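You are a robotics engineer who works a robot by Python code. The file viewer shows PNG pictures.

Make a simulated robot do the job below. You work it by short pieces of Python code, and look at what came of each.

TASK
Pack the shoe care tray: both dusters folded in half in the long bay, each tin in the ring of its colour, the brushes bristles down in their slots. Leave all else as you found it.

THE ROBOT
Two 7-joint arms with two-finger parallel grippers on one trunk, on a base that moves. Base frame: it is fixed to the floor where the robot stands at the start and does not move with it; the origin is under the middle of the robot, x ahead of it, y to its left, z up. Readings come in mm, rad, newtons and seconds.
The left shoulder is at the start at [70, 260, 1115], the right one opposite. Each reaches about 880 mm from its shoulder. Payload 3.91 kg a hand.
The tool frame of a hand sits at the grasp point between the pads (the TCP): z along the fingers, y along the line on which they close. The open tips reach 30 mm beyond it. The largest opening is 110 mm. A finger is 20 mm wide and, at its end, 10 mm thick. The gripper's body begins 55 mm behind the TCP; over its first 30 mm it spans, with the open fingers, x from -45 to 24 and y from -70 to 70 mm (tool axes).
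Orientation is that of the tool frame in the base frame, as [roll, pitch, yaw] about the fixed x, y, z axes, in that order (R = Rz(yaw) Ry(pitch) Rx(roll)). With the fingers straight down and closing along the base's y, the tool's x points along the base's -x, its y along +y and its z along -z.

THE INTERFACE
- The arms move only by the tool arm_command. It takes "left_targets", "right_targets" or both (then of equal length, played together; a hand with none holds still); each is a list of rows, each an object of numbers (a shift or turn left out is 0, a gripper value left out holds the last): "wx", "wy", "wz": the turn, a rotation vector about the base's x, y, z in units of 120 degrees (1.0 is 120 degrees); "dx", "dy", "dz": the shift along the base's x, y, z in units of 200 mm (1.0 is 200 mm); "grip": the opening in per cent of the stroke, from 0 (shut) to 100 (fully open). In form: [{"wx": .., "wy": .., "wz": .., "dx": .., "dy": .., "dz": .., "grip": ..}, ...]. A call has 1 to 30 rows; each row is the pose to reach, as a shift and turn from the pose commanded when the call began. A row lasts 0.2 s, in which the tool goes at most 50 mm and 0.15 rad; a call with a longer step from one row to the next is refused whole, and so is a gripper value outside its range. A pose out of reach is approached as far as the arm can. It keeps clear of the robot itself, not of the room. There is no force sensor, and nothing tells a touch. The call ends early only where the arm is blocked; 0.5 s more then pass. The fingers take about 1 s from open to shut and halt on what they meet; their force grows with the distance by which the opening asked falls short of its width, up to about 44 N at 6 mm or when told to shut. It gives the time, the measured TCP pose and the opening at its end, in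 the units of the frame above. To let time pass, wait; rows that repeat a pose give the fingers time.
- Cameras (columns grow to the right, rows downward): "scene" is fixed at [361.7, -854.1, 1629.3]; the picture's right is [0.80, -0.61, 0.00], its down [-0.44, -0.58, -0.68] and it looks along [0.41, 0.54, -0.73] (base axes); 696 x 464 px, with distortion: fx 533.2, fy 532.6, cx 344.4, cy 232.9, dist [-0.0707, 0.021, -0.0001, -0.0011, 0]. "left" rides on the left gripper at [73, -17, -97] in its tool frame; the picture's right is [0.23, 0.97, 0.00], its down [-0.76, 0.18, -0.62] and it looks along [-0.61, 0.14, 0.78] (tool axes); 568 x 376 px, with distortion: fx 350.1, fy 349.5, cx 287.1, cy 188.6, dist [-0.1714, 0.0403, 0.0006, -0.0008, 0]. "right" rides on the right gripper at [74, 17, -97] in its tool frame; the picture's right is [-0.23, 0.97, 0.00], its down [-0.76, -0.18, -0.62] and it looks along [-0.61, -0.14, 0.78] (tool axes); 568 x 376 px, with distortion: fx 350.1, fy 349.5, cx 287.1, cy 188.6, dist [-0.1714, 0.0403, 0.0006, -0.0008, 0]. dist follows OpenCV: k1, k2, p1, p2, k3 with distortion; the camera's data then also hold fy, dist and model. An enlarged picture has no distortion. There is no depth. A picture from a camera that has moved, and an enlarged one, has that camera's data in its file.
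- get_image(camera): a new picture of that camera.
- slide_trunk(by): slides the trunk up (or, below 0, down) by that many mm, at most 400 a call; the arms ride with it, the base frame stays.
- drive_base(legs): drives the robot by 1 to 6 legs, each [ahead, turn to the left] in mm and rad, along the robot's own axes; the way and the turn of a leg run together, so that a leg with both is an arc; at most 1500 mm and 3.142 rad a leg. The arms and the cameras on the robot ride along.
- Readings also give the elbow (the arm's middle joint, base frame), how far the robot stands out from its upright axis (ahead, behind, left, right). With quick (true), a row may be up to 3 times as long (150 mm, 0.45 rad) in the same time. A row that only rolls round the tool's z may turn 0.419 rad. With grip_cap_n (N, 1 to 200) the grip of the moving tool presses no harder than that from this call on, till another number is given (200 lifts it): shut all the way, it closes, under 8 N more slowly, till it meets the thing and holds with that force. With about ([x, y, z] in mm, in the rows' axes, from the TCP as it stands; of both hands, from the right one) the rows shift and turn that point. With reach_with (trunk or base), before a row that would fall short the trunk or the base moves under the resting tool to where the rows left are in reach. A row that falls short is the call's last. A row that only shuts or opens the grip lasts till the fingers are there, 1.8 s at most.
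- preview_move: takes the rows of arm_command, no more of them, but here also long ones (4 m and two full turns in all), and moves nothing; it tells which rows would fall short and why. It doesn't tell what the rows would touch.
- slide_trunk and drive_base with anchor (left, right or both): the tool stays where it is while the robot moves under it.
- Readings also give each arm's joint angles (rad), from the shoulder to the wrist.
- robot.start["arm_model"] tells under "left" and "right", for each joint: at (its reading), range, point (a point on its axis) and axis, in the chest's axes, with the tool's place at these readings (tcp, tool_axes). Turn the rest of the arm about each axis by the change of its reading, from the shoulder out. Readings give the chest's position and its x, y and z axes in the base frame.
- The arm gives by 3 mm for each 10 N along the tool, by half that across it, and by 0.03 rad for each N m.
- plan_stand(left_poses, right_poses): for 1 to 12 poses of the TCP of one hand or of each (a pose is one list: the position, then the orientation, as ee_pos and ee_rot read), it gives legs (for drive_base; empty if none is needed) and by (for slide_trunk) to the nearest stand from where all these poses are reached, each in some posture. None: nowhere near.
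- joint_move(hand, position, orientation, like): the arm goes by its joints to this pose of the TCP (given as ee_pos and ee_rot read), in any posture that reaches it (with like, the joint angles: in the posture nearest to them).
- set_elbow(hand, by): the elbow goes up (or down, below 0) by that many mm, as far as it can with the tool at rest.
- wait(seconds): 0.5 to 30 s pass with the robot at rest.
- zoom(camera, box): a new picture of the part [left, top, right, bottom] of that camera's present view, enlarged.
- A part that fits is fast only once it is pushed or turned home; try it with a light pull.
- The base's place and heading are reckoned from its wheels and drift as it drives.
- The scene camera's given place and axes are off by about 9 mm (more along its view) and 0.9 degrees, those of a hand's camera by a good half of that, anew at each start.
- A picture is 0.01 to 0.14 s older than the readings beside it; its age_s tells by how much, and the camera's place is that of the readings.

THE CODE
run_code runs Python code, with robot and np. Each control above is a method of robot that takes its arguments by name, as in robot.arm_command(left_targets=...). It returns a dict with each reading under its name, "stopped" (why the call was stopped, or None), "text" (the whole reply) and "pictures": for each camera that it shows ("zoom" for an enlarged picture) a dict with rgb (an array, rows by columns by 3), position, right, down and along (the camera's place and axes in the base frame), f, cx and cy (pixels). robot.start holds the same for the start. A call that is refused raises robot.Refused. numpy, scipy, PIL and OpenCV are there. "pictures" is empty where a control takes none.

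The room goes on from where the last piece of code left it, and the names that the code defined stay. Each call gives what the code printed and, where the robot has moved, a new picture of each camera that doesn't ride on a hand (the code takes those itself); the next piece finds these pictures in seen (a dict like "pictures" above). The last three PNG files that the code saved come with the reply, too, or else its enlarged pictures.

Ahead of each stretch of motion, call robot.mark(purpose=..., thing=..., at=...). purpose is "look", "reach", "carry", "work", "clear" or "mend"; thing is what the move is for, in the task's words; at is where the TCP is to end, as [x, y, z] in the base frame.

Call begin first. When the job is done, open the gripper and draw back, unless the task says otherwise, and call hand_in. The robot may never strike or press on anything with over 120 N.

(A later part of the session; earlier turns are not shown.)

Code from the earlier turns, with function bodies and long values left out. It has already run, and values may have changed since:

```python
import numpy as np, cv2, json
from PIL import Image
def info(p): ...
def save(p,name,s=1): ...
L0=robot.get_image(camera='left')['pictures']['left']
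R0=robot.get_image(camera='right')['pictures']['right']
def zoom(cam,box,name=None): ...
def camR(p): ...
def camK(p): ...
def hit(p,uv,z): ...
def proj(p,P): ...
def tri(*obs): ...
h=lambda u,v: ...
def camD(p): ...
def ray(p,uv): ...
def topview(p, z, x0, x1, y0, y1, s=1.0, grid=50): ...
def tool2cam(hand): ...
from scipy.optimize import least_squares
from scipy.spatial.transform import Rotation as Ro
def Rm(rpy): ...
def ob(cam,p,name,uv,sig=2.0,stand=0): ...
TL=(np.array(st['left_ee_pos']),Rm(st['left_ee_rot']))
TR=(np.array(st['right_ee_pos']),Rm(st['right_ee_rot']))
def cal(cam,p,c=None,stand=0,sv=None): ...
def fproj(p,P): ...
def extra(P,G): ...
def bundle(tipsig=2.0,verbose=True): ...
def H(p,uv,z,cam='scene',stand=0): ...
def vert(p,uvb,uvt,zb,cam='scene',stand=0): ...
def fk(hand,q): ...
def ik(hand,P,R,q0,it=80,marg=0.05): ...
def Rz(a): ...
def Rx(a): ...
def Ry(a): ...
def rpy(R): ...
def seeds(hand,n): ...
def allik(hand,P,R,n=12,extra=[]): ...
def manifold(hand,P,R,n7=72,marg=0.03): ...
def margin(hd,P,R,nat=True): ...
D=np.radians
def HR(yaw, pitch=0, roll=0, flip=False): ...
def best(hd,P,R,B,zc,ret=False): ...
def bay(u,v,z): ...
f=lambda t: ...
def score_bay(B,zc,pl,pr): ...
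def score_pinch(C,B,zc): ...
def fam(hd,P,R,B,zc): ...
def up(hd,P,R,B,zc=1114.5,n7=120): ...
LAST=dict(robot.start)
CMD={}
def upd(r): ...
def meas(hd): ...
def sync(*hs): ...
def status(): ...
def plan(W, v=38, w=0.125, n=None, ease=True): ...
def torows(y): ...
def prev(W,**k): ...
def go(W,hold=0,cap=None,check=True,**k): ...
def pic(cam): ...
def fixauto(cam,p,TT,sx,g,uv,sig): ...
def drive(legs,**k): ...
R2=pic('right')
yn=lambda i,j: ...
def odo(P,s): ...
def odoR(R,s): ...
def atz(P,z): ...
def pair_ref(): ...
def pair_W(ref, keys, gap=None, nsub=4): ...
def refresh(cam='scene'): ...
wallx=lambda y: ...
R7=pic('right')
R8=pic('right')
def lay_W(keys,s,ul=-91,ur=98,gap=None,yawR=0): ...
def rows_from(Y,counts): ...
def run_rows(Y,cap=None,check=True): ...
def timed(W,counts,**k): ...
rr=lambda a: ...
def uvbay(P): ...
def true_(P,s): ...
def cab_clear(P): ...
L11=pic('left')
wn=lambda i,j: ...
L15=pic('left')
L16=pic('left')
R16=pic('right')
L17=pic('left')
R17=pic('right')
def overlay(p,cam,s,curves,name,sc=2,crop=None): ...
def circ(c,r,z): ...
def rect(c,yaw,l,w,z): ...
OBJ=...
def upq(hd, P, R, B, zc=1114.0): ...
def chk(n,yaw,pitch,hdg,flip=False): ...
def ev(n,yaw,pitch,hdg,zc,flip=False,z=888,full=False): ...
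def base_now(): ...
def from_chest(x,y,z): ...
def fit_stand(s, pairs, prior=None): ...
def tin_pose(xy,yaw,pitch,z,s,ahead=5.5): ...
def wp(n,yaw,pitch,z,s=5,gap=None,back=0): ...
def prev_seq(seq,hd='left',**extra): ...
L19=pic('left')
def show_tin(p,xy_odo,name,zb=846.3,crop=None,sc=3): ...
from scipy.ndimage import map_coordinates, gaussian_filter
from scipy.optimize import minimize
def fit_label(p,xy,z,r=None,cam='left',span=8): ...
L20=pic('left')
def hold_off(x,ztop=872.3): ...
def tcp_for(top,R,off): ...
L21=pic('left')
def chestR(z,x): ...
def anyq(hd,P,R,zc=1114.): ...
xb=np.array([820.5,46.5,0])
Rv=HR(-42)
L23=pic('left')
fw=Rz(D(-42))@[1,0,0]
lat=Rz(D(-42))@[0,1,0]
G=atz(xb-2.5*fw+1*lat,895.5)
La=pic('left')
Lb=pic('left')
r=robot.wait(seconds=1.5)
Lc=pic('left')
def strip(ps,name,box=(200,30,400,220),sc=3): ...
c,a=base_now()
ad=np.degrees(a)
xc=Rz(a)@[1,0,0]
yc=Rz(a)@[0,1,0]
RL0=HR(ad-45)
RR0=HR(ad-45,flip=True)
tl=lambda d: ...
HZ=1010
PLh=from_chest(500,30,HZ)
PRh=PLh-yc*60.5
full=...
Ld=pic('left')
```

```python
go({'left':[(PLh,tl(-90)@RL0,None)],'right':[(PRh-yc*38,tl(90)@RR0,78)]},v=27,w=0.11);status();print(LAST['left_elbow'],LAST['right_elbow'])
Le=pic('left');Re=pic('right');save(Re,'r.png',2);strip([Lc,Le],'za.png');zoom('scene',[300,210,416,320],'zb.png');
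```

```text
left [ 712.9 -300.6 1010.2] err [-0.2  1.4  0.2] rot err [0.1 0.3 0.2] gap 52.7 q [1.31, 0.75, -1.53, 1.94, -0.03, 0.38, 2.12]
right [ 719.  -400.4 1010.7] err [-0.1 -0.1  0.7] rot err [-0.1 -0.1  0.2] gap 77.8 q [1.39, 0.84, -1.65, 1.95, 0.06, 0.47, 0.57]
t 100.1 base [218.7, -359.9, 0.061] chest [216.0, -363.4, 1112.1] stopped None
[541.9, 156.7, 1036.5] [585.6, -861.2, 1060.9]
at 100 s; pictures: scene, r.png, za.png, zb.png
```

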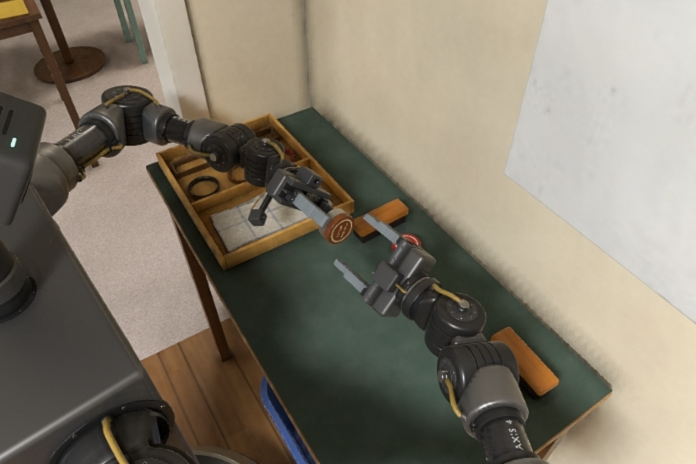

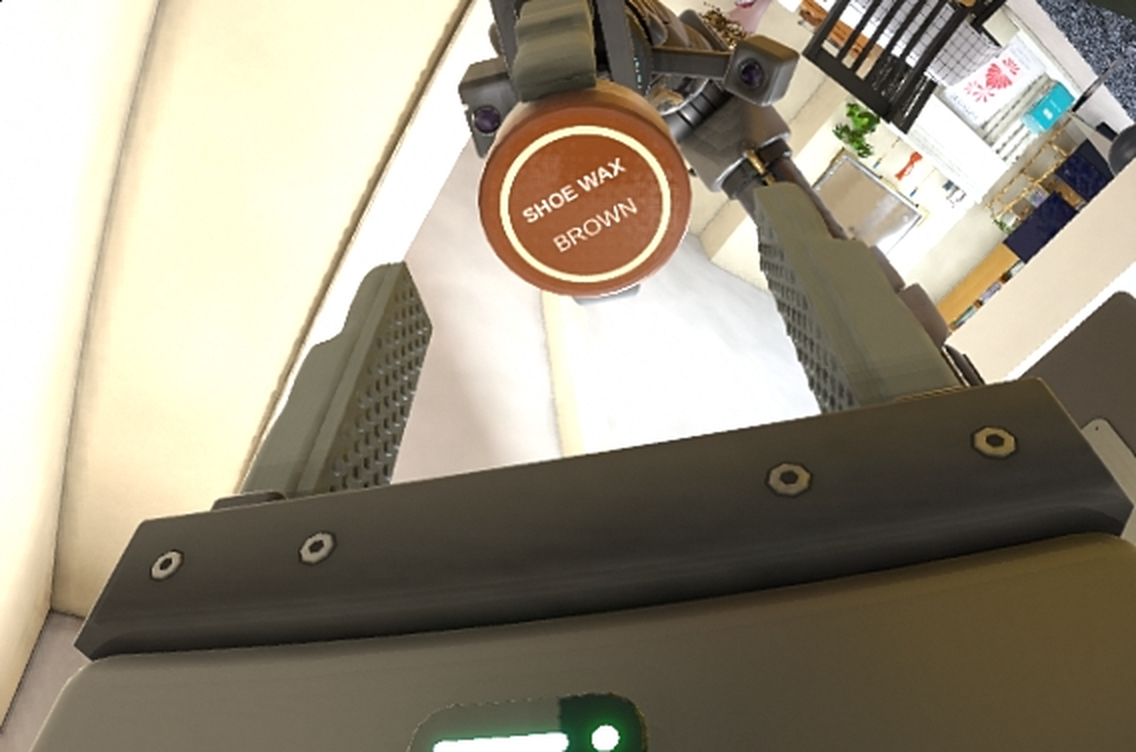

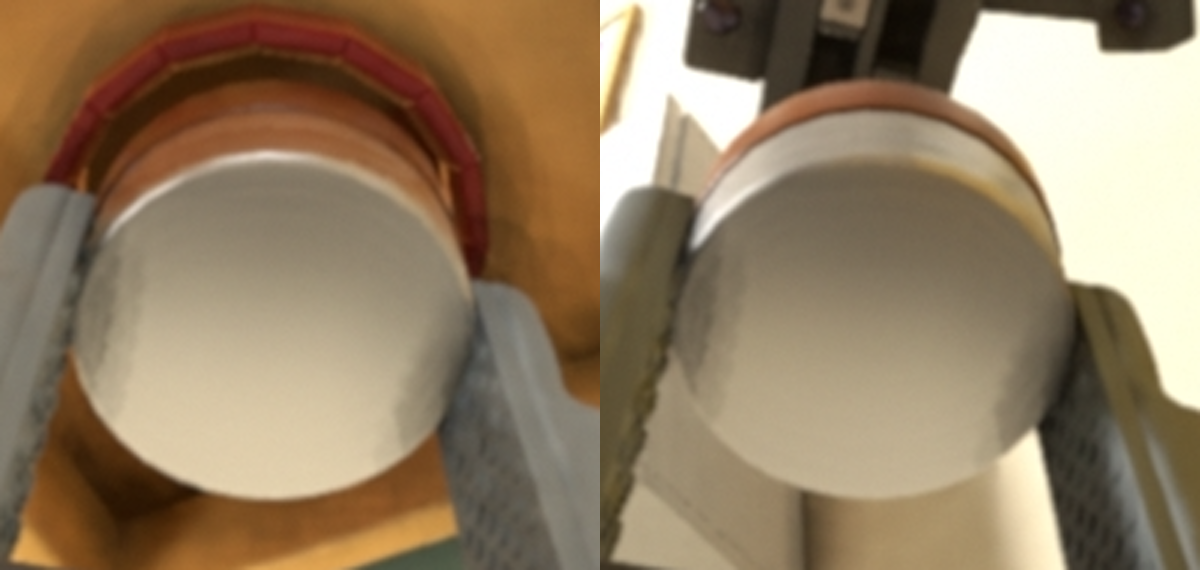

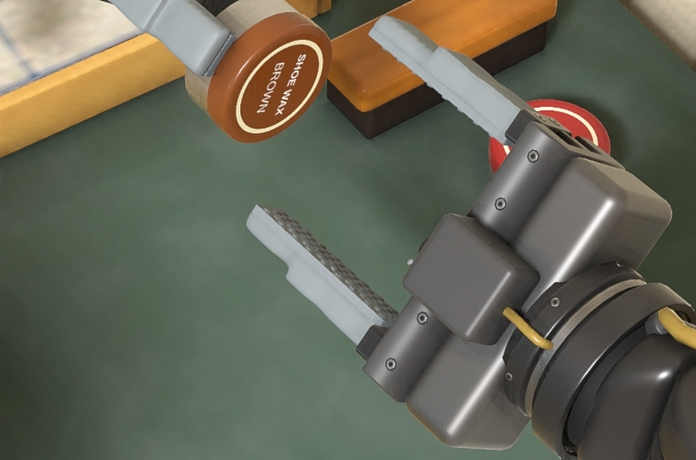

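```python
def fit_tool(p,hd,guess,span=8,tilt=False,TT=None):
    c_=cal(hd,p);P,R=TT or meas(hd);im=gaussian_filter(p['rgb'][...,1].astype(float),0.7);an=np.linspace(0,2*np.pi,60);U=np.c_[np.cos(an),np.sin(an),0*an]
    def sc(x):
        Q=Ro.from_rotvec([x[3]/30,x[4]/30,0]).as_matrix() if len(x)>3 else np.eye(3)
        f=lambda r_:(lambda uv:map_coordinates(im,[uv[:,1],uv[:,0]],order=1,mode='nearest'))(fproj(c_,P+(x[:3]+r_*U@Q.T)@R.T))
        return -np.mean(np.clip(f(21.1)-np.maximum(f(23.7),f(18.5)),-20,170))
    g=min((sc(np.array(guess)+[u,v,w_]),u,v,w_) for u in np.arange(-span,span+.1,1.5) for v in np.arange(-span,span+.1,1.5) for w_ in (-4,0,4))
    x0=np.array(guess,float)+g[1:]
    if tilt: x0=np.r_[x0,0,0]
    for _ in range(2):
        so=minimize(sc,x0,method='Nelder-Mead',options=dict(initial_simplex=np.r_[[x0],x0+0.8*np.eye(len(x0))],xatol=.02,fatol=.01,maxiter=2000));x0=so.x
    return so.x,round(-so.fun,1)
t1,s1=fit_tool(Re,'right',[0,0,54]);print(t1,s1,fit_tool(Re,'right',[0,0,54],tilt=True))
Pl,Rl=meas('left');Pr,Rr=meas('right');print('by readings',Rr.T@(Pl+Rl@[0,0,45.5]-Pr))
```

```text
[-3.9  0.7 63.1] 154.8 (array([-3.8,  0.8, 63.1,  0.6, -0. ]), np.float64(155.0))
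by readings [ 0.6  0.1 54.5]
at 100 s; pictures: none, as the robot has not moved
```

```python
Z16=zoom('scene',[295,190,395,290])
def tp(P,R,pts): return [P+R@np.array(q,float) for q in pts]
an=np.linspace(0,2*np.pi,48)
cur=[]
for s in (1,-1):
    cur.append((tp(Pr,Rr,[(10,s*39,33),(-10,s*39,33),(-10,s*39,-30),(10,s*39,-30)]),(0,255,255)))
    cur.append((tp(Pl,Rl,[(10,s*36.3,33),(-10,s*36.3,33),(-10,s*36.3,12),(10,s*36.3,12)]),(255,0,255)))
cur.append((tp(Pr,Rr,[(-3.9+21.1*np.cos(t),0.7+21.1*np.sin(t),63.1) for t in an]),(0,255,0)))
cur.append((tp(Pl,Rl,[(21.1*np.cos(t),21.1*np.sin(t),45.5) for t in an]),(255,0,255)))
overlay(Z16,'scene',0,cur,'za.png',2)
```

```text
at 100 s; pictures: za.png
```

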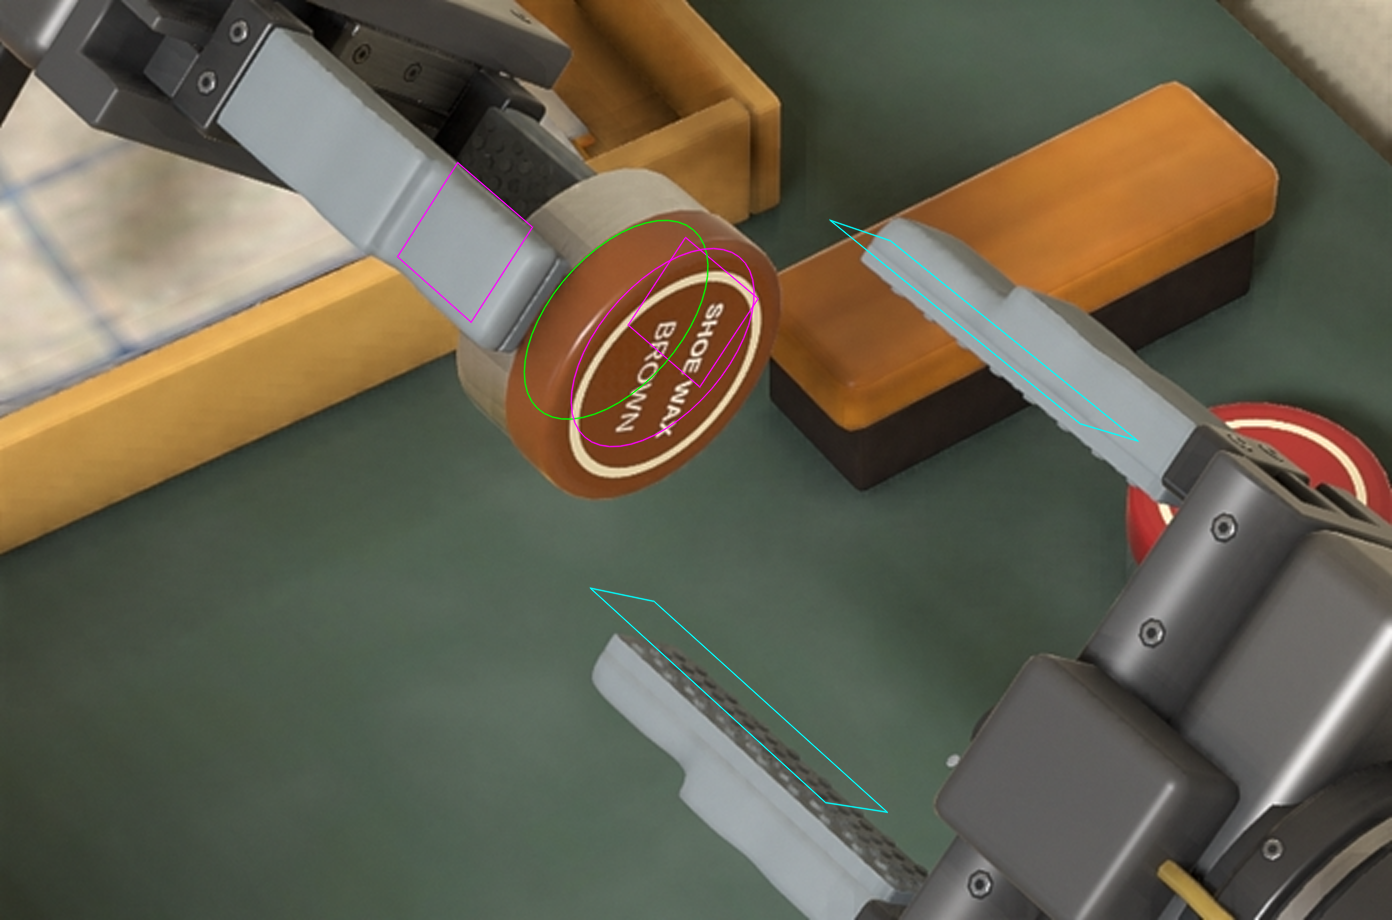

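```python
sync()
robot.mark(purpose='mend',thing='brown tin',at=(Pr+Rr@[-2,0.5,41]).tolist())
timed({'right':[(Pr+Rr@[-2,0.5,30],Rr,74),(Pr+Rr@[-2,0.5,41],Rr,70)]},[3,2]);status()
Rf=pic('right');save(Rf,'r.png',2);print(fit_tool(Rf,'right',[0,0,20],tilt=True));Z17=zoom('scene',[295,190,395,290],'za.png')
```

```text
left [ 713.5 -300.6 1011.7] err [0.6 0.  1.5] rot err [-0.1 -0.  -0.1] gap 52.7 q [1.31, 0.75, -1.53, 1.94, -0.03, 0.38, 2.12]
right [ 714.7 -357.8 1012.6] err [0.1 1.8 0.9] rot err [ 0.   0.1 -0.3] gap 70.3 q [1.38, 0.75, -1.63, 1.95, 0.05, 0.36, 0.57]
t 101.7 base [218.8, -359.9, 0.061] chest [216.2, -363.2, 1112.1] stopped None
(array([-1.4,  1. , 21. ,  0.1,  0. ]), np.float64(156.8))
at 102 s; pictures: scene, r.png, za.png
```

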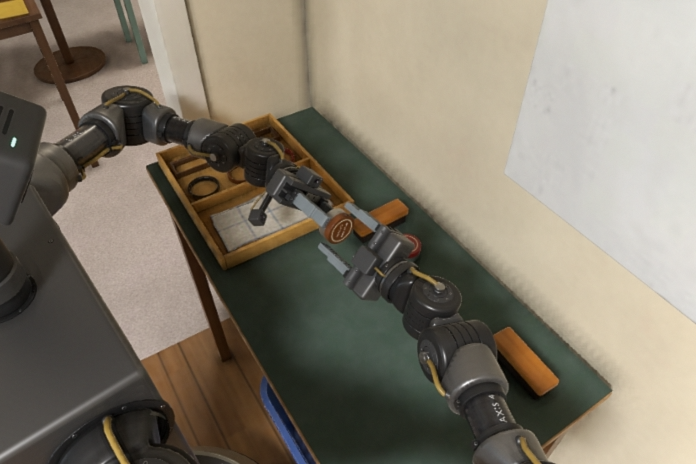

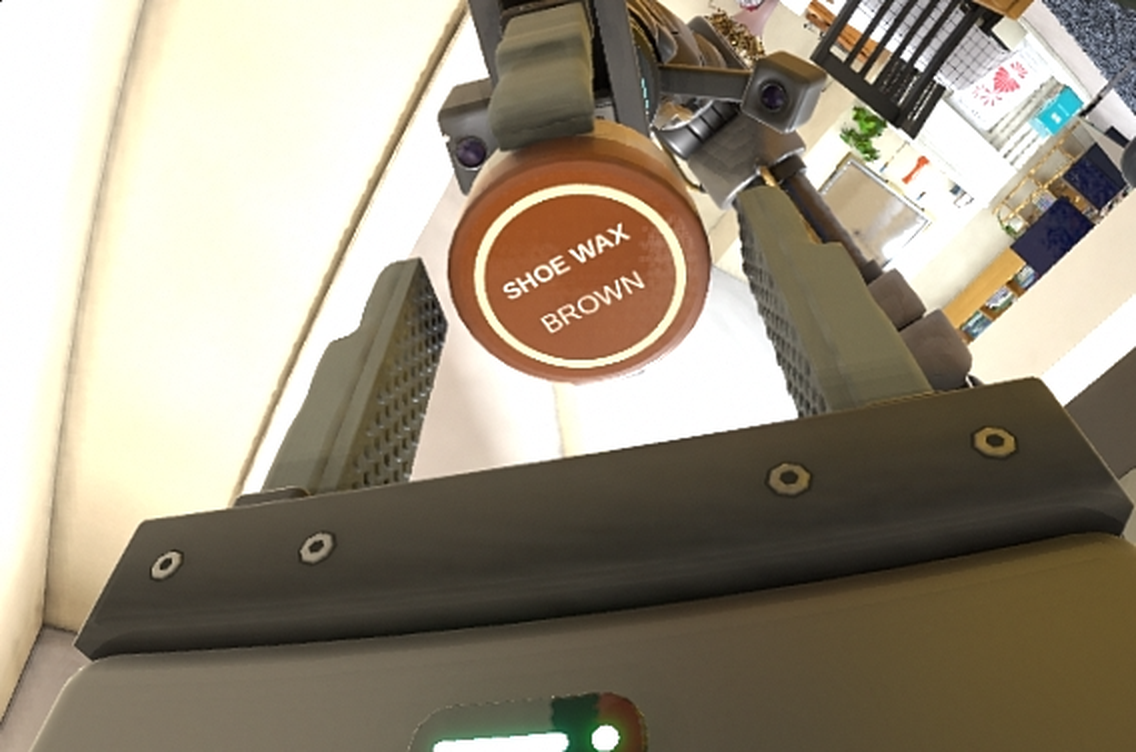

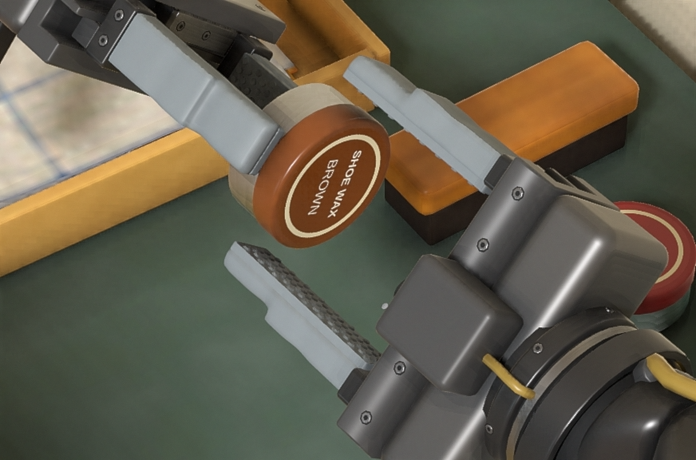

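```python
sync();Pr,Rr=meas('right')
timed({'right':[(Pr+Rr@[-1,0.5,4.5],Rr,66),(Pr+Rr@[-1,0.5,4.5],Rr,0),(Pr+Rr@[-1,0.5,4.5],Rr,0)]},[2,2,2]);status()
Rg=pic('right');print(fit_tool(Rg,'right',[0,0,17],tilt=True))
assert 50<LAST['right_finger_gap']<58
Pl,Rl=CMD['left']
timed({'left':[(Pl,Rl,72),(Pl+Rl@[0,0,-4],Rl,76),(Pl+Rl@[0,0,-45],Rl,76)]},[2,1,3]);status()
Rh=pic('right');print(fit_tool(Rh,'right',[0,0,17],tilt=True));strip([Rg,Rh],'za.png')
```

```text
left [ 712.  -301.8 1010.4] err [-1.5 -1.2 -1.3] rot err [ 0.1 -0.2 -0.2] gap 52.7 q [1.31, 0.75, -1.53, 1.94, -0.03, 0.38, 2.11]
right [ 713.1 -355.9 1011.8] err [-0.3 -2.5 -1.1] rot err [ 0.1  0.1 -0.1] gap 54.2 q [1.38, 0.74, -1.65, 1.96, 0.07, 0.35, 0.56]
t 103.4 base [218.8, -359.9, 0.061] chest [215.7, -362.0, 1116.7] stopped None
(array([-0.4,  0.4, 20.2,  0.1,  0.2]), np.float64(150.4))
left [ 709.8 -256.  1012.1] err [-0.9 -0.3  0.4] rot err [ 0.1 -0.1 -0.1] gap 75.5 q [1.3, 0.86, -1.51, 1.94, -0.05, 0.48, 2.11]
right [ 713.1 -355.  1011.7] err [-0.3 -1.6 -1.2] rot err [0.  0.1 0.1] gap 54.2 q [1.38, 0.74, -1.66, 1.95, 0.07, 0.35, 0.56]
t 105.4 base [218.8, -359.9, 0.061] chest [215.8, -362.3, 1116.7] stopped None
(array([ 0.2,  0.7, 16.3,  0.2,  0.1]), np.float64(148.3))
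at 105 s; pictures: scene, za.png
```

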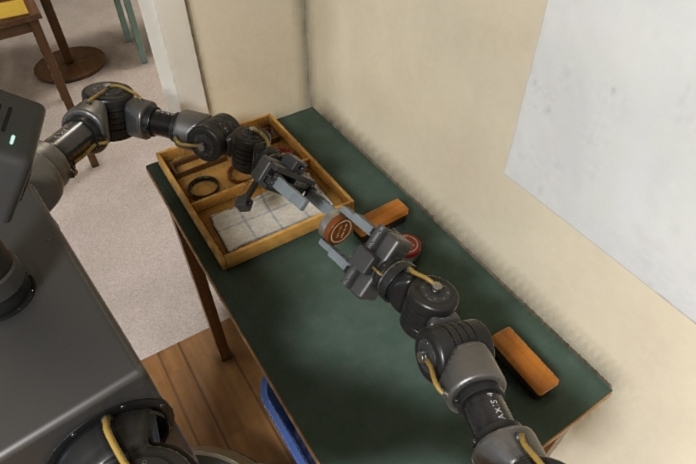

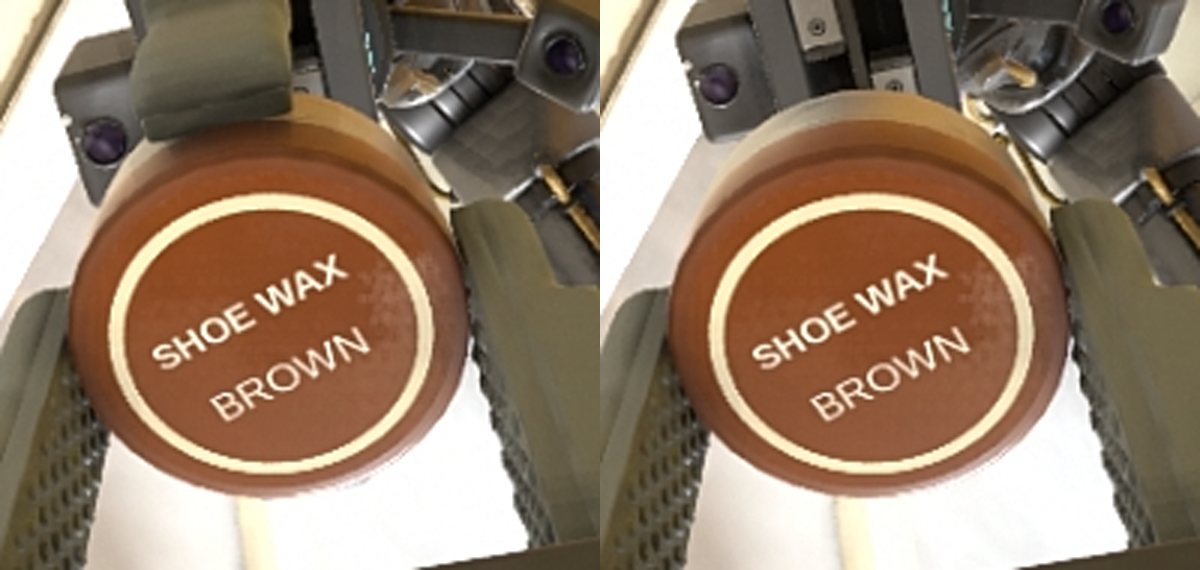

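```python
MOUNT={}
for hd,p,TT in (('left',L0,TL),('right',R0,TR)): MOUNT[hd]=(TT[1].T@(np.array(p['position'])-TT[0]),TT[1].T@camR(p))
print(MOUNT['left'][0],MOUNT['right'][0])
MOUNT['left']=(np.array([73.,-17,-97])*0.5+MOUNT['left'][0]*0.5,MOUNT['left'][1]);MOUNT['right']=(np.array([74.,17,-97])*0.5+MOUNT['right'][0]*0.5,MOUNT['right'][1])
def tool_of(p,hd):
    R=camR(p)@MOUNT[hd][1].T;return np.array(p['position'])-R@MOUNT[hd][0],R
print([fit_tool(p,'right',[0,0,17],TT=tool_of(p,'right')) for p in (Rg,Rh)])
sync();c,a=base_now();ad=np.degrees(a)
W={'left':[(from_chest(500,120,1010),tl(-45)@RL0,76),(from_chest(500,140,1000),RL0,76)],'right':[(from_chest(505,-50,1005),tl(45)@RR0,None),(from_chest(510,-70,985),HR(ad-50,flip=True),None)]}
robot.mark(purpose='carry',thing='brown tin',at=[723,48,900])
go(W,v=27,w=0.115);status()
Ri=pic('right');print(fit_tool(Ri,'right',[0,0,17],TT=tool_of(Ri,'right'),tilt=True))
assert 50<LAST['right_finger_gap']<58
drive([[0,float(D(50)-LAST['robot x, y, heading'][2])]]);status()
Rj=pic('right');Lj=pic('left');save(Rj,'r.png',2);print(fit_tool(Rj,'right',[0,0,17],TT=tool_of(Rj,'right'),tilt=True))
```

```text
[ 73.8 -15.1 -97. ] [ 74.5  16.5 -98.7]
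[(array([ 2.6,  0.2, 17.5]), np.float64(150.3)), (array([ 2.6,  0.2, 17.4]), np.float64(148.3))]
left [ 708.8 -192.1  998.2] err [ 2.5 -0.  -1.8] rot err [ 0.1 -0.2  0.2] gap 75.5 q [2.18, 0.3, -2.0, 1.83, -1.2, 0.5, 2.28]
right [ 729.2 -400.   986. ] err [0.1 1.1 1. ] rot err [-0.2  0.  -0.2] gap 54.2 q [2.17, 0.12, -2.04, 1.71, -1.11, 0.54, 0.89]
t 109.1 base [218.7, -359.9, 0.061] chest [217.3, -361.9, 1113.9] stopped None
(array([ 2.4,  0.2, 17.8,  0.2, -0.2]), np.float64(132.9))
left [445.  103.7 999.7] err [0. 0. 0.] rot err [0. 0. 0.] gap 75.5 q [2.18, 0.3, -1.99, 1.83, -1.2, 0.5, 2.28]
right [606.  -28.6 985.9] err [0. 0. 0.] rot err [0. 0. 0.] gap 54.2 q [2.17, 0.12, -2.04, 1.71, -1.1, 0.54, 0.88]
t 111.7 base [217.1, -361.6, 0.844] chest [217.8, -362.0, 1113.9] stopped None
(array([ 2.5,  0.2, 17.4,  0.1,  0.2]), np.float64(122.6))
at 112 s; pictures: scene, r.png
```

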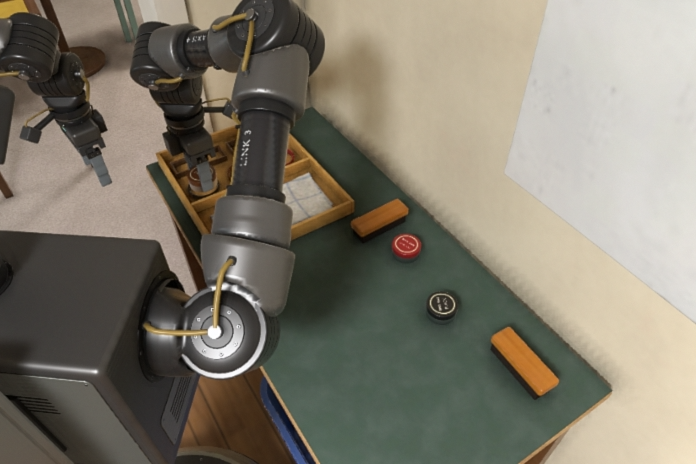

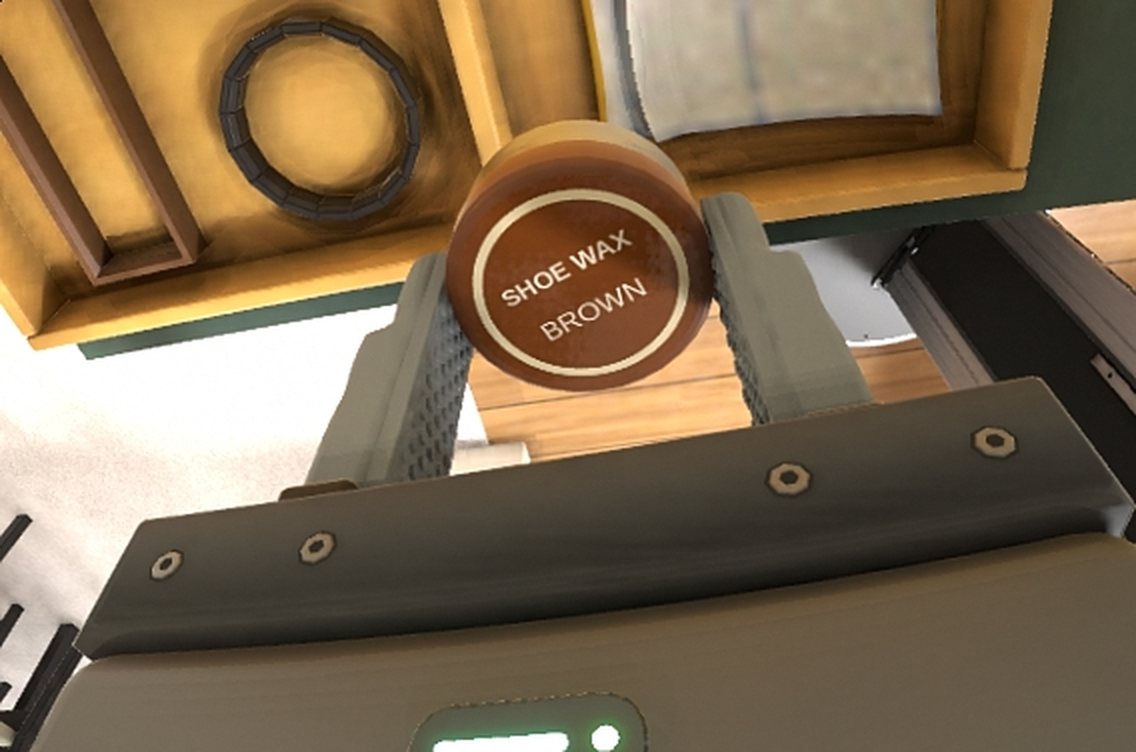

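```python
def fit_ring(p,cam,xy,zt=866.,ri=31.,ro=35.,hh=12.,free=False,mask=None,span=8,name=None):
    c_=cal(cam,p);rgb=p['rgb'].astype(float);im=gaussian_filter(rgb[...,1],0.6);im=np.log(im+15)
    an=np.linspace(0,2*np.pi,96,endpoint=False);U=np.c_[np.cos(an),np.sin(an),0*an];v=c_['position'][:2]-np.array(xy[:2]);v/=np.linalg.norm(v);cs=U[:,:2]@v
    near=cs>0.35;far=cs<-0.05
    def S(P):
        uv=fproj(c_,P);val=map_coordinates(im,[uv[:,1],uv[:,0]],order=1,mode='constant',cval=np.nan)
        if mask is not None: val=np.where(mask(uv),np.nan,val)
        return val
    def sc(x):
        ri_,ro_,h_=(x[2:5] if free else (ri,ro,hh));Ct=np.array([x[0],x[1],zt]);Cb=Ct-[0,0,h_];d=0.8
        e=np.r_[S(Ct+(ri_-d)*U[near])-S(Ct+(ri_+d)*U[near]),S(Ct+(ro_+d)*U[far])-S(Ct+(ro_-d)*U[far]),
                S(Cb+(ri_-d)*U[far])-S(Cb+(ri_+d)*U[far]),S(Cb+(ro_+d)*U[near])-S(Cb+(ro_-d)*U[near])]
        return -np.nansum(np.clip(e,-.3,.6))/len(e)
    ex_=[ri,ro,hh] if free else []
    g=min((sc(np.array([xy[0]+a_,xy[1]+b_]+ex_)),a_,b_) for a_ in np.arange(-span,span+.1,1) for b_ in np.arange(-span,span+.1,1))
    x0=np.array([xy[0]+g[1],xy[1]+g[2]]+ex_)
    for _ in range(2):
        so=minimize(sc,x0,method='Nelder-Mead',options=dict(initial_simplex=np.r_[[x0],x0+0.7*np.eye(len(x0))],xatol=.02,fatol=1e-5,maxiter=1500));x0=so.x
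    return so.x,round(-so.fun,3)
print('Rj K',fit_ring(Rj,'right',OBJ['ringK'],free=True,span=14))
print('L17 K',fit_ring(L17,'left',odo([*OBJ['ringK'],0],4),free=True),odo([*OBJ['ringK'],0],4))
print('R17 R',fit_ring(R17,'right',odo([*OBJ['ringR'],0],4),free=True),odo([*OBJ['ringR'],0],4))
print('L16 K',fit_ring(L16,'left',odo([*OBJ['ringK'],0],4),free=True))
print('R16 R',fit_ring(R16,'right',odo([*OBJ['ringR'],0],4),free=True))
print('L21 B',fit_ring(L21,'left',odo([*OBJ['ringB'],0],5),free=True),odo([*OBJ['ringB'],0],5))
for n,uv in (('ringK',None),('ringB',None),('ringR',None)):
    print(n,'R8',true_(np.r_[fit_ring(R8,'right',odo([*OBJ[n],0],2))[0],0],2),'L15',true_(np.r_[fit_ring(L15,'left',odo([*OBJ[n],0],4))[0],0],4))
```

```text
Rj K (array([631.3,  55.4,  31.1,  33.9,  13.7]), np.float64(0.288))
L17 K (array([630.6,  54.5,  30.7,  33.8,  10.9]), np.float64(0.252)) [630.9  57.6   0. ]
R17 R (array([816.5,  45.1,  31. ,  32.9,  11.8]), np.float64(0.243)) [818.1  44.4   0. ]
L16 K (array([632.5,  55.6,  31.3,  33.5,  12. ]), np.float64(0.33))
R16 R (array([817. ,  41.6,  31.2,  32.6,  12.8]), np.float64(0.349))
L21 B (array([723.1,  51.8,  34.3,  32.7,  17. ]), np.float64(0.131)) [725.2  51.6   0. ]
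ringK R8 [628.5  54.7   0. ] L15 [628.6  52.1   0. ]
ringB R8 [724.  46.   0.] L15 [720.1  44.6   0. ]
ringR R8 [817.   38.5   0. ] L15 [813.6  38.    0. ]
at 112 s; pictures: none, as the robot has not moved
```

```python
sync();Rr=HR(-4,flip=True);offB=np.array([2.5,0.2,17.5]);rg=np.array([725,48.5,0])
Hh=tcp_for(atz(rg,914),Rr,offB)
robot.mark(purpose='carry',thing='brown tin',at=atz(Hh,900).tolist())
go({'right':[(atz(Hh*0.8+CMD['right'][0]*0.2,962),Rr,None),(Hh,Rr,None)]},v=27);status()
def hover_fit(hd,rg,name='za.png',z0=17.5):
    p=pic(hd);TT=tool_of(p,hd);t,s=fit_tool(p,hd,[0,0,z0],TT=TT,tilt=True);top=TT[0]+TT[1]@t[:3];c_=cal(hd,p)
    hull=cv2.convexHull(np.r_[fproj(c_,circ(top,31,top[2])),fproj(c_,circ(top,30,top[2]-26))].astype(np.float32))
    fing=[cv2.convexHull(fproj(c_,np.array([TT[0]+TT[1]@[a_,s_*b_,z_] for a_ in (-12,12) for b_ in (26,42) for z_ in (35,-20)])).astype(np.float32)) for s_ in (1,-1)]
    mask=lambda uv:np.array([any(cv2.pointPolygonTest(h_,(float(u),float(v)),False)>=0 for h_ in [hull]+fing) for u,v in uv])
    mimg=np.zeros(p['rgb'].shape[:2],np.uint8)
    for h_ in [hull]+fing: cv2.fillConvexPoly(mimg,h_.round().astype(np.int32),1)
    mask=lambda uv:map_coordinates(mimg,[uv[:,1],uv[:,0]],order=0,mode='nearest')>0
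    r,s2=fit_ring(p,hd,rg,ri=31,ro=33.8,mask=mask)
    overlay(p,hd,0,[(circ(r,31,866),(0,255,255)),(circ(r,33.8,866),(0,255,0)),(circ(r,33.8,854),(255,0,255)),(circ(top,21.1,top[2]),(0,0,255))],name,4,[150,0,430,220])
    print('tin in tool',t,s,'top',top,'ring',r,s2,'shift',r-top[:2]);return p,top,r
Rk,top,r=hover_fit('right',rg)
```

```text
left [444.7 104.  999.7] err [-0.3  0.3  0. ] rot err [-0.  -0.2 -0.2] gap 75.5 q [2.18, 0.3, -1.99, 1.83, -1.2, 0.5, 2.28]
right [722.3  49.5 929.1] err [-0.2  0.6 -2.4] rot err [-0.2  0.4 -0.1] gap 54.2 q [1.98, -0.03, -2.31, 1.07, -1.07, 0.71, 0.47]
t 113.6 base [217.1, -361.6, 0.844] chest [217.2, -361.6, 1113.9] stopped None
tin in tool [ 2.5  0.2 17.5 -0.1 -0. ] 117.6 top [721.7  47.5 913.4] ring [725.7  46.4] 0.055 shift [ 4.  -1.1]
at 114 s; pictures: scene, za.png
```

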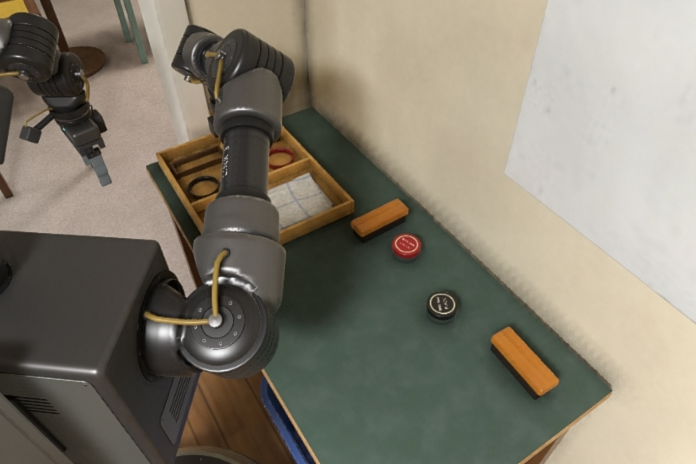

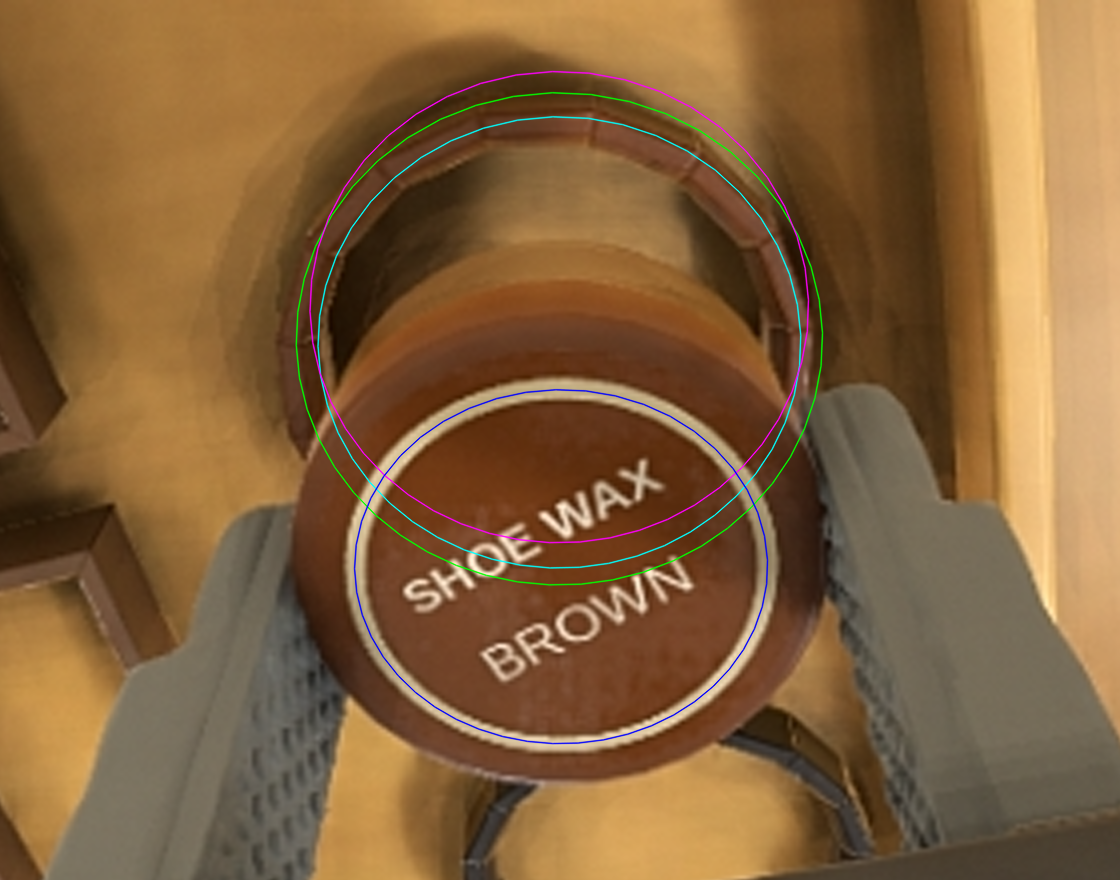

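```python
def ring_ov(p,hd,r,name='za.png',crop=[150,0,430,220],zt=866):
    overlay(p,hd,0,[(circ(r,34.5,zt),(0,255,0)),(circ(r,30.3,zt-4),(0,255,255))],name,4,crop)
ring_ov(Rk,'right',(723.3,49.2));ring_ov(Rj,'right',(631.3,55.4),'zb.png',[90,0,230,130])
```

```text
at 114 s; pictures: za.png, zb.png
```

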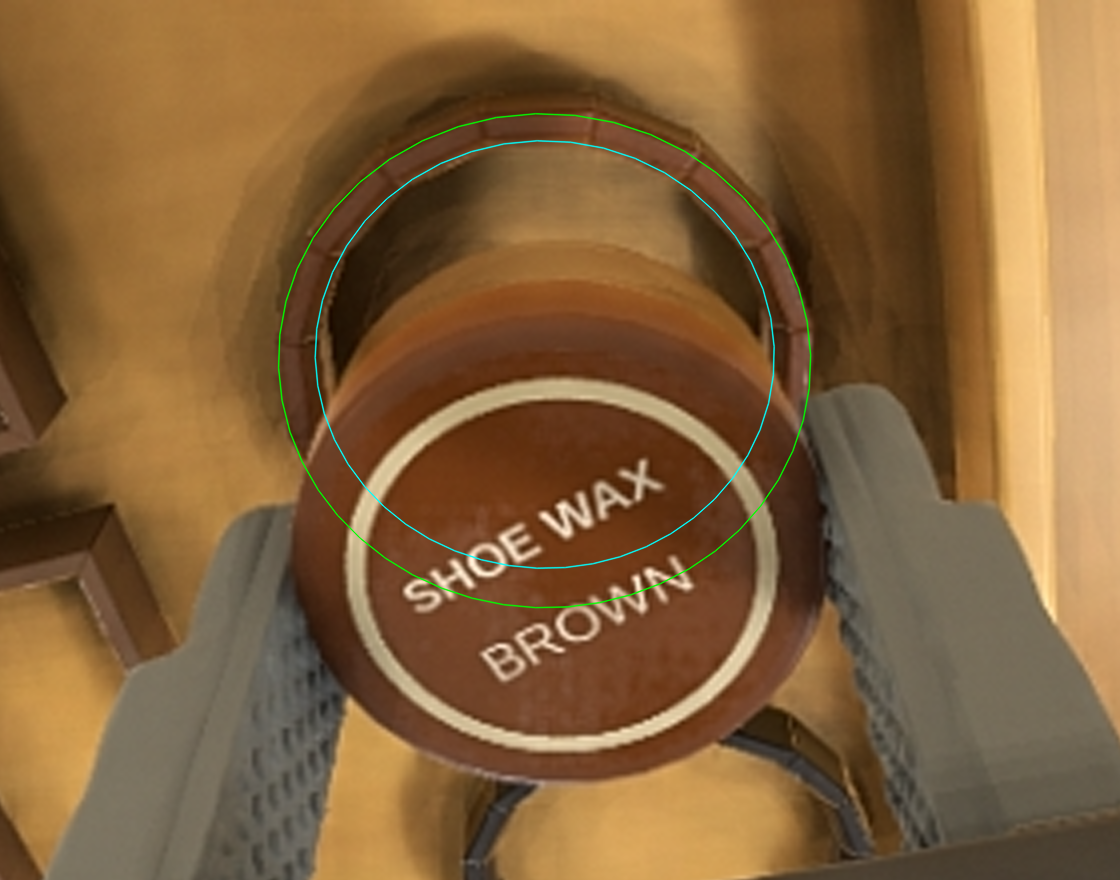

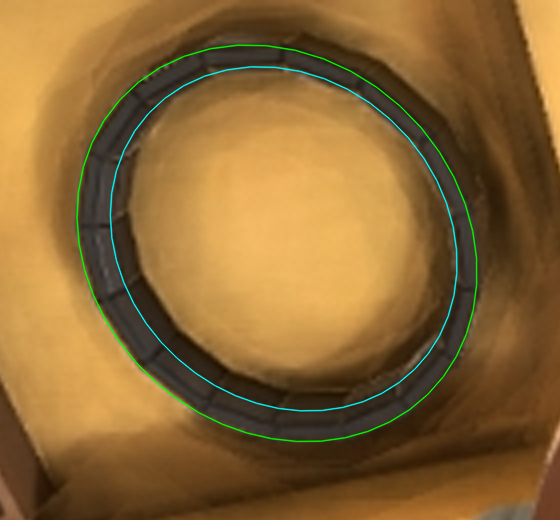

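```python
def label_pts(p,cam,C,r0=21.1):
    c_=cal(cam,p);im=p['rgb'][...,1].astype(float);an=np.linspace(0,2*np.pi,72,endpoint=False);rs=np.linspace(r0-3.2,r0+3.2,33);out=[]
    for t in an:
        uv=fproj(c_,np.array(C)+np.outer(rs,[np.cos(t),np.sin(t),0]));v=map_coordinates(im,[uv[:,1],uv[:,0]],order=1,mode='nearest');w_=np.clip(v-(v.min()+0.4*(v.max()-v.min())),0,None)
        if v.max()-v.min()>50 and w_[0]==0 and w_[-1]==0: out.append(w_@uv/w_.sum())
    return np.array(out)
def circle_at(p,cam,uv,z):
    c_=cal(cam,p);X=np.array([hit(c_,q,z)[:2] for q in uv]);so=least_squares(lambda x:np.linalg.norm(X-x[:2],axis=1)-x[2],np.r_[X.mean(0),21],loss='soft_l1',f_scale=0.3);return so.x,np.std(so.fun)
for p,cam,C in [(L19,'left',(927.8,-114.2)),(L20,'left',(927.4,-115.2)),(L11,'left',(826.5,-487.7)),(R2,'right',(826.4,-487.5)),(R7,'right',(867.3,-341.8))]:
    uv=label_pts(p,cam,(*C,872.3));print(len(uv),np.round(circle_at(p,cam,uv,872.3)[0],2).tolist())
def label3d(p,cam,C,R=21.1):
    C=np.array(C,float)
    for _ in range(3):
        uv=label_pts(p,cam,C);x,sd=circle_at(p,cam,uv,C[2]);o=cal(cam,p)['position'];C=o+(np.r_[x[:2],C[2]]-o)*R/x[2]
    return C,len(uv),round(sd,2)
top2=label3d(Rk,'right',top);print(top2,tool_of(Rk,'right')[0])
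```

```text
72 [927.87, -114.21, 21.28]
72 [927.42, -115.13, 21.1]
72 [826.51, -487.68, 21.02]
72 [826.42, -487.44, 21.09]
72 [867.31, -341.89, 21.14]
(array([721.8,  47.5, 913.6]), 72, np.float64(0.05)) [719.3  48.  931. ]
at 114 s; pictures: none, as the robot has not moved
```

```python
sync('right');P0,R0_=CMD['right'];d=np.array([1.5,1.7,0])
timed({'right':[(P0+d+[0,0,-14],R0_,None),(P0+d+[0,0,-31.5],R0_,None)]},[2,4]);status()
Rl_=pic('right');TT=tool_of(Rl_,'right');print(TT[0],label3d(Rl_,'right',TT[0]+TT[1]@offB));strip([Rl_],'za.png',box=(170,20,410,220),sc=4)
```

```text
left [444.8 103.9 999.6] err [-0.2  0.2 -0.1] rot err [-0.1 -0.2 -0.2] gap 75.5 q [2.18, 0.3, -1.99, 1.83, -1.21, 0.5, 2.28]
right [723.7  51.3 898.1] err [-0.1  0.1  0.5] rot err [0. 0. 0.] gap 54.2 q [1.89, -0.02, -2.25, 1.02, -1.13, 0.63, 0.41]
t 115.2 base [217.1, -361.6, 0.844] chest [217.8, -362.7, 1112.6] stopped None
[722.3  50.1 900.5] (array([724.8,  49.6, 883.2]), 72, np.float64(0.05))
at 115 s; pictures: scene, za.png
```

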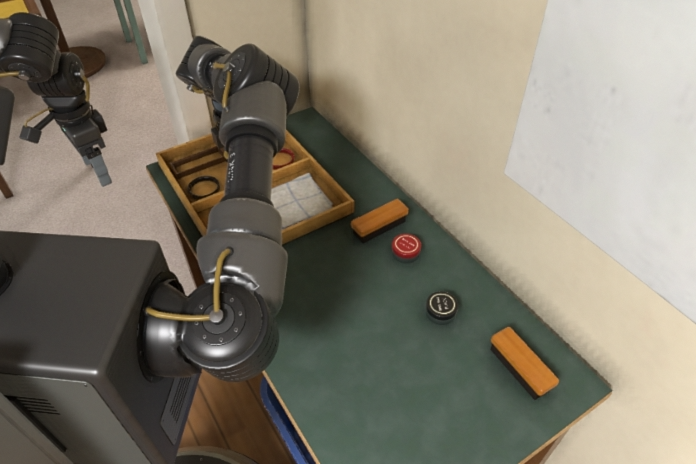

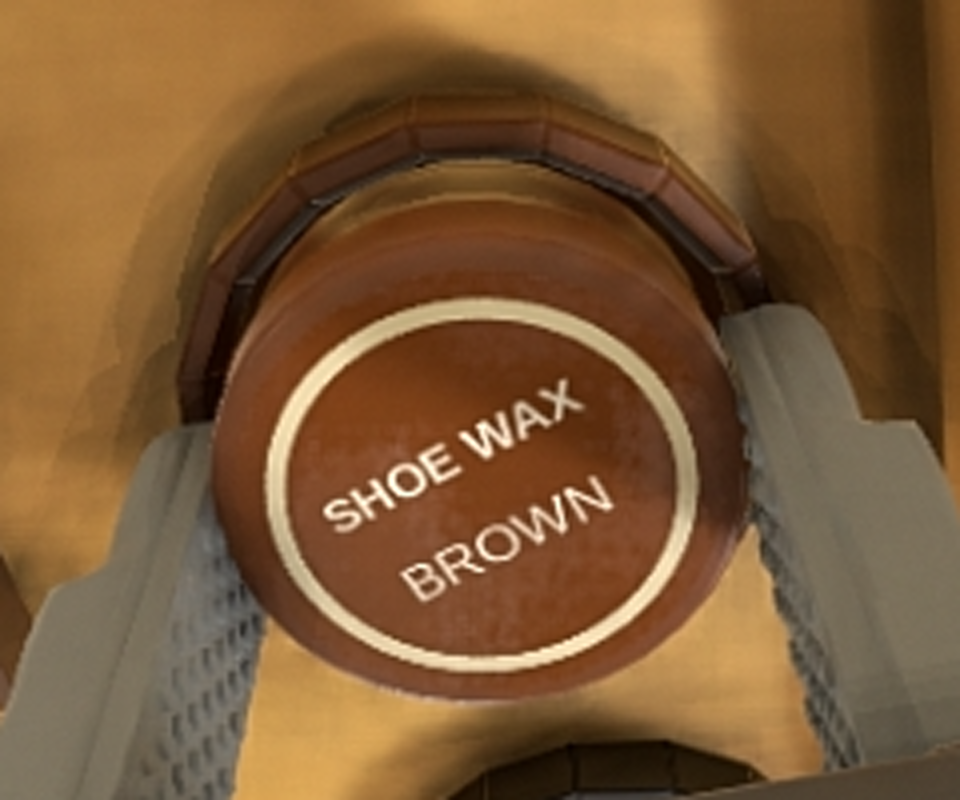

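```python
P0,R0_=CMD['right'];c,a=base_now();ad=np.degrees(a)
robot.mark(purpose='clear',thing='brown tin',at=atz(P0,960).tolist())
timed({'right':[(P0,R0_,66),(P0+[0,0,6],R0_,68),(P0+[0,0,60],R0_,70)]},[2,1,3]);status()
Rm_=pic('right');print(label3d(Rm_,'right',[724,49,880]));save(Rm_,'r.png',2)
def bestyaw(n,hdg,pitch,yaws,zs=(893,960)):
    r=[(min(upq('left',(*OBJ[n],z),HR(y,pitch),(216,-362,hdg))[0] for z in zs),y) for y in yaws];return max(r)
for n,yaws in [('tinR',(-40,-60,-80)),('ringR',(-10,-30,-50)),('tinK',(-60,-80)),('ringK',(-4,-30,-50)),('br1',(-3,)),('slot2',(-4,)),('slot1',(-4,))]:
    print(n,[(hdg,bestyaw(n,hdg,0,yaws)) for hdg in (-18,-12,-6,0,6,12,18,24)])
```

```text
left [445.1 104.1 999.5] err [ 0.1  0.4 -0.2] rot err [-0.1 -0.1 -0.2] gap 75.5 q [2.18, 0.3, -1.99, 1.83, -1.21, 0.5, 2.28]
right [722.3  51.8 959.6] err [-1.5  0.6  2. ] rot err [ 0.1  0.1 -0. ] gap 69.3 q [1.99, -0.04, -2.26, 0.99, -1.2, 0.74, 0.36]
t 117.3 base [217.1, -361.6, 0.844] chest [218.1, -362.6, 1112.5] stopped None
(array([724.5,  51. , 880.4]), 72, np.float64(0.03))
tinR [(-18, (0.31, -40)), (-12, (0.3, -40)), (-6, (0.28, -80)), (0, (0.08, -40)), (6, (-1, -40)), (12, (-1, -40)), (18, (-1, -40)), (24, (-1, -40))]
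ringR [(-18, (0.01, -50)), (-12, (0.12, -10)), (-6, (0.15, -30)), (0, (0.22, -10)), (6, (0.22, -30)), (12, (0.21, -50)), (18, (0.04, -10)), (24, (-1, -10))]
tinK [(-18, (0.33, -60)), (-12, (0.13, -60)), (-6, (-1, -60)), (0, (-1, -60)), (6, (-1, -60)), (12, (-1, -60)), (18, (-1, -60)), (24, (-1, -60))]
ringK [(-18, (-1, -4)), (-12, (-1, -4)), (-6, (-1, -4)), (0, (-1, -4)), (6, (0.24, -30)), (12, (0.2, -4)), (18, (0.25, -4)), (24, (0.31, -30))]
br1 [(-18, (0.21, -3)), (-12, (0.26, -3)), (-6, (0.3, -3)), (0, (0.24, -3)), (6, (0.06, -3)), (12, (-1, -3)), (18, (-1, -3)), (24, (-1, -3))]
slot2 [(-18, (-1, -4)), (-12, (-1, -4)), (-6, (0.07, -4)), (0, (0.16, -4)), (6, (0.18, -4)), (12, (0.14, -4)), (18, (-1, -4)), (24, (-1, -4))]
slot1 [(-18, (-1, -4)), (-12, (-1, -4)), (-6, (-1, -4)), (0, (-1, -4)), (6, (0.07, -4)), (12, (0.2, -4)), (18, (0.21, -4)), (24, (0.25, -4))]
at 117 s; pictures: scene, r.png
```

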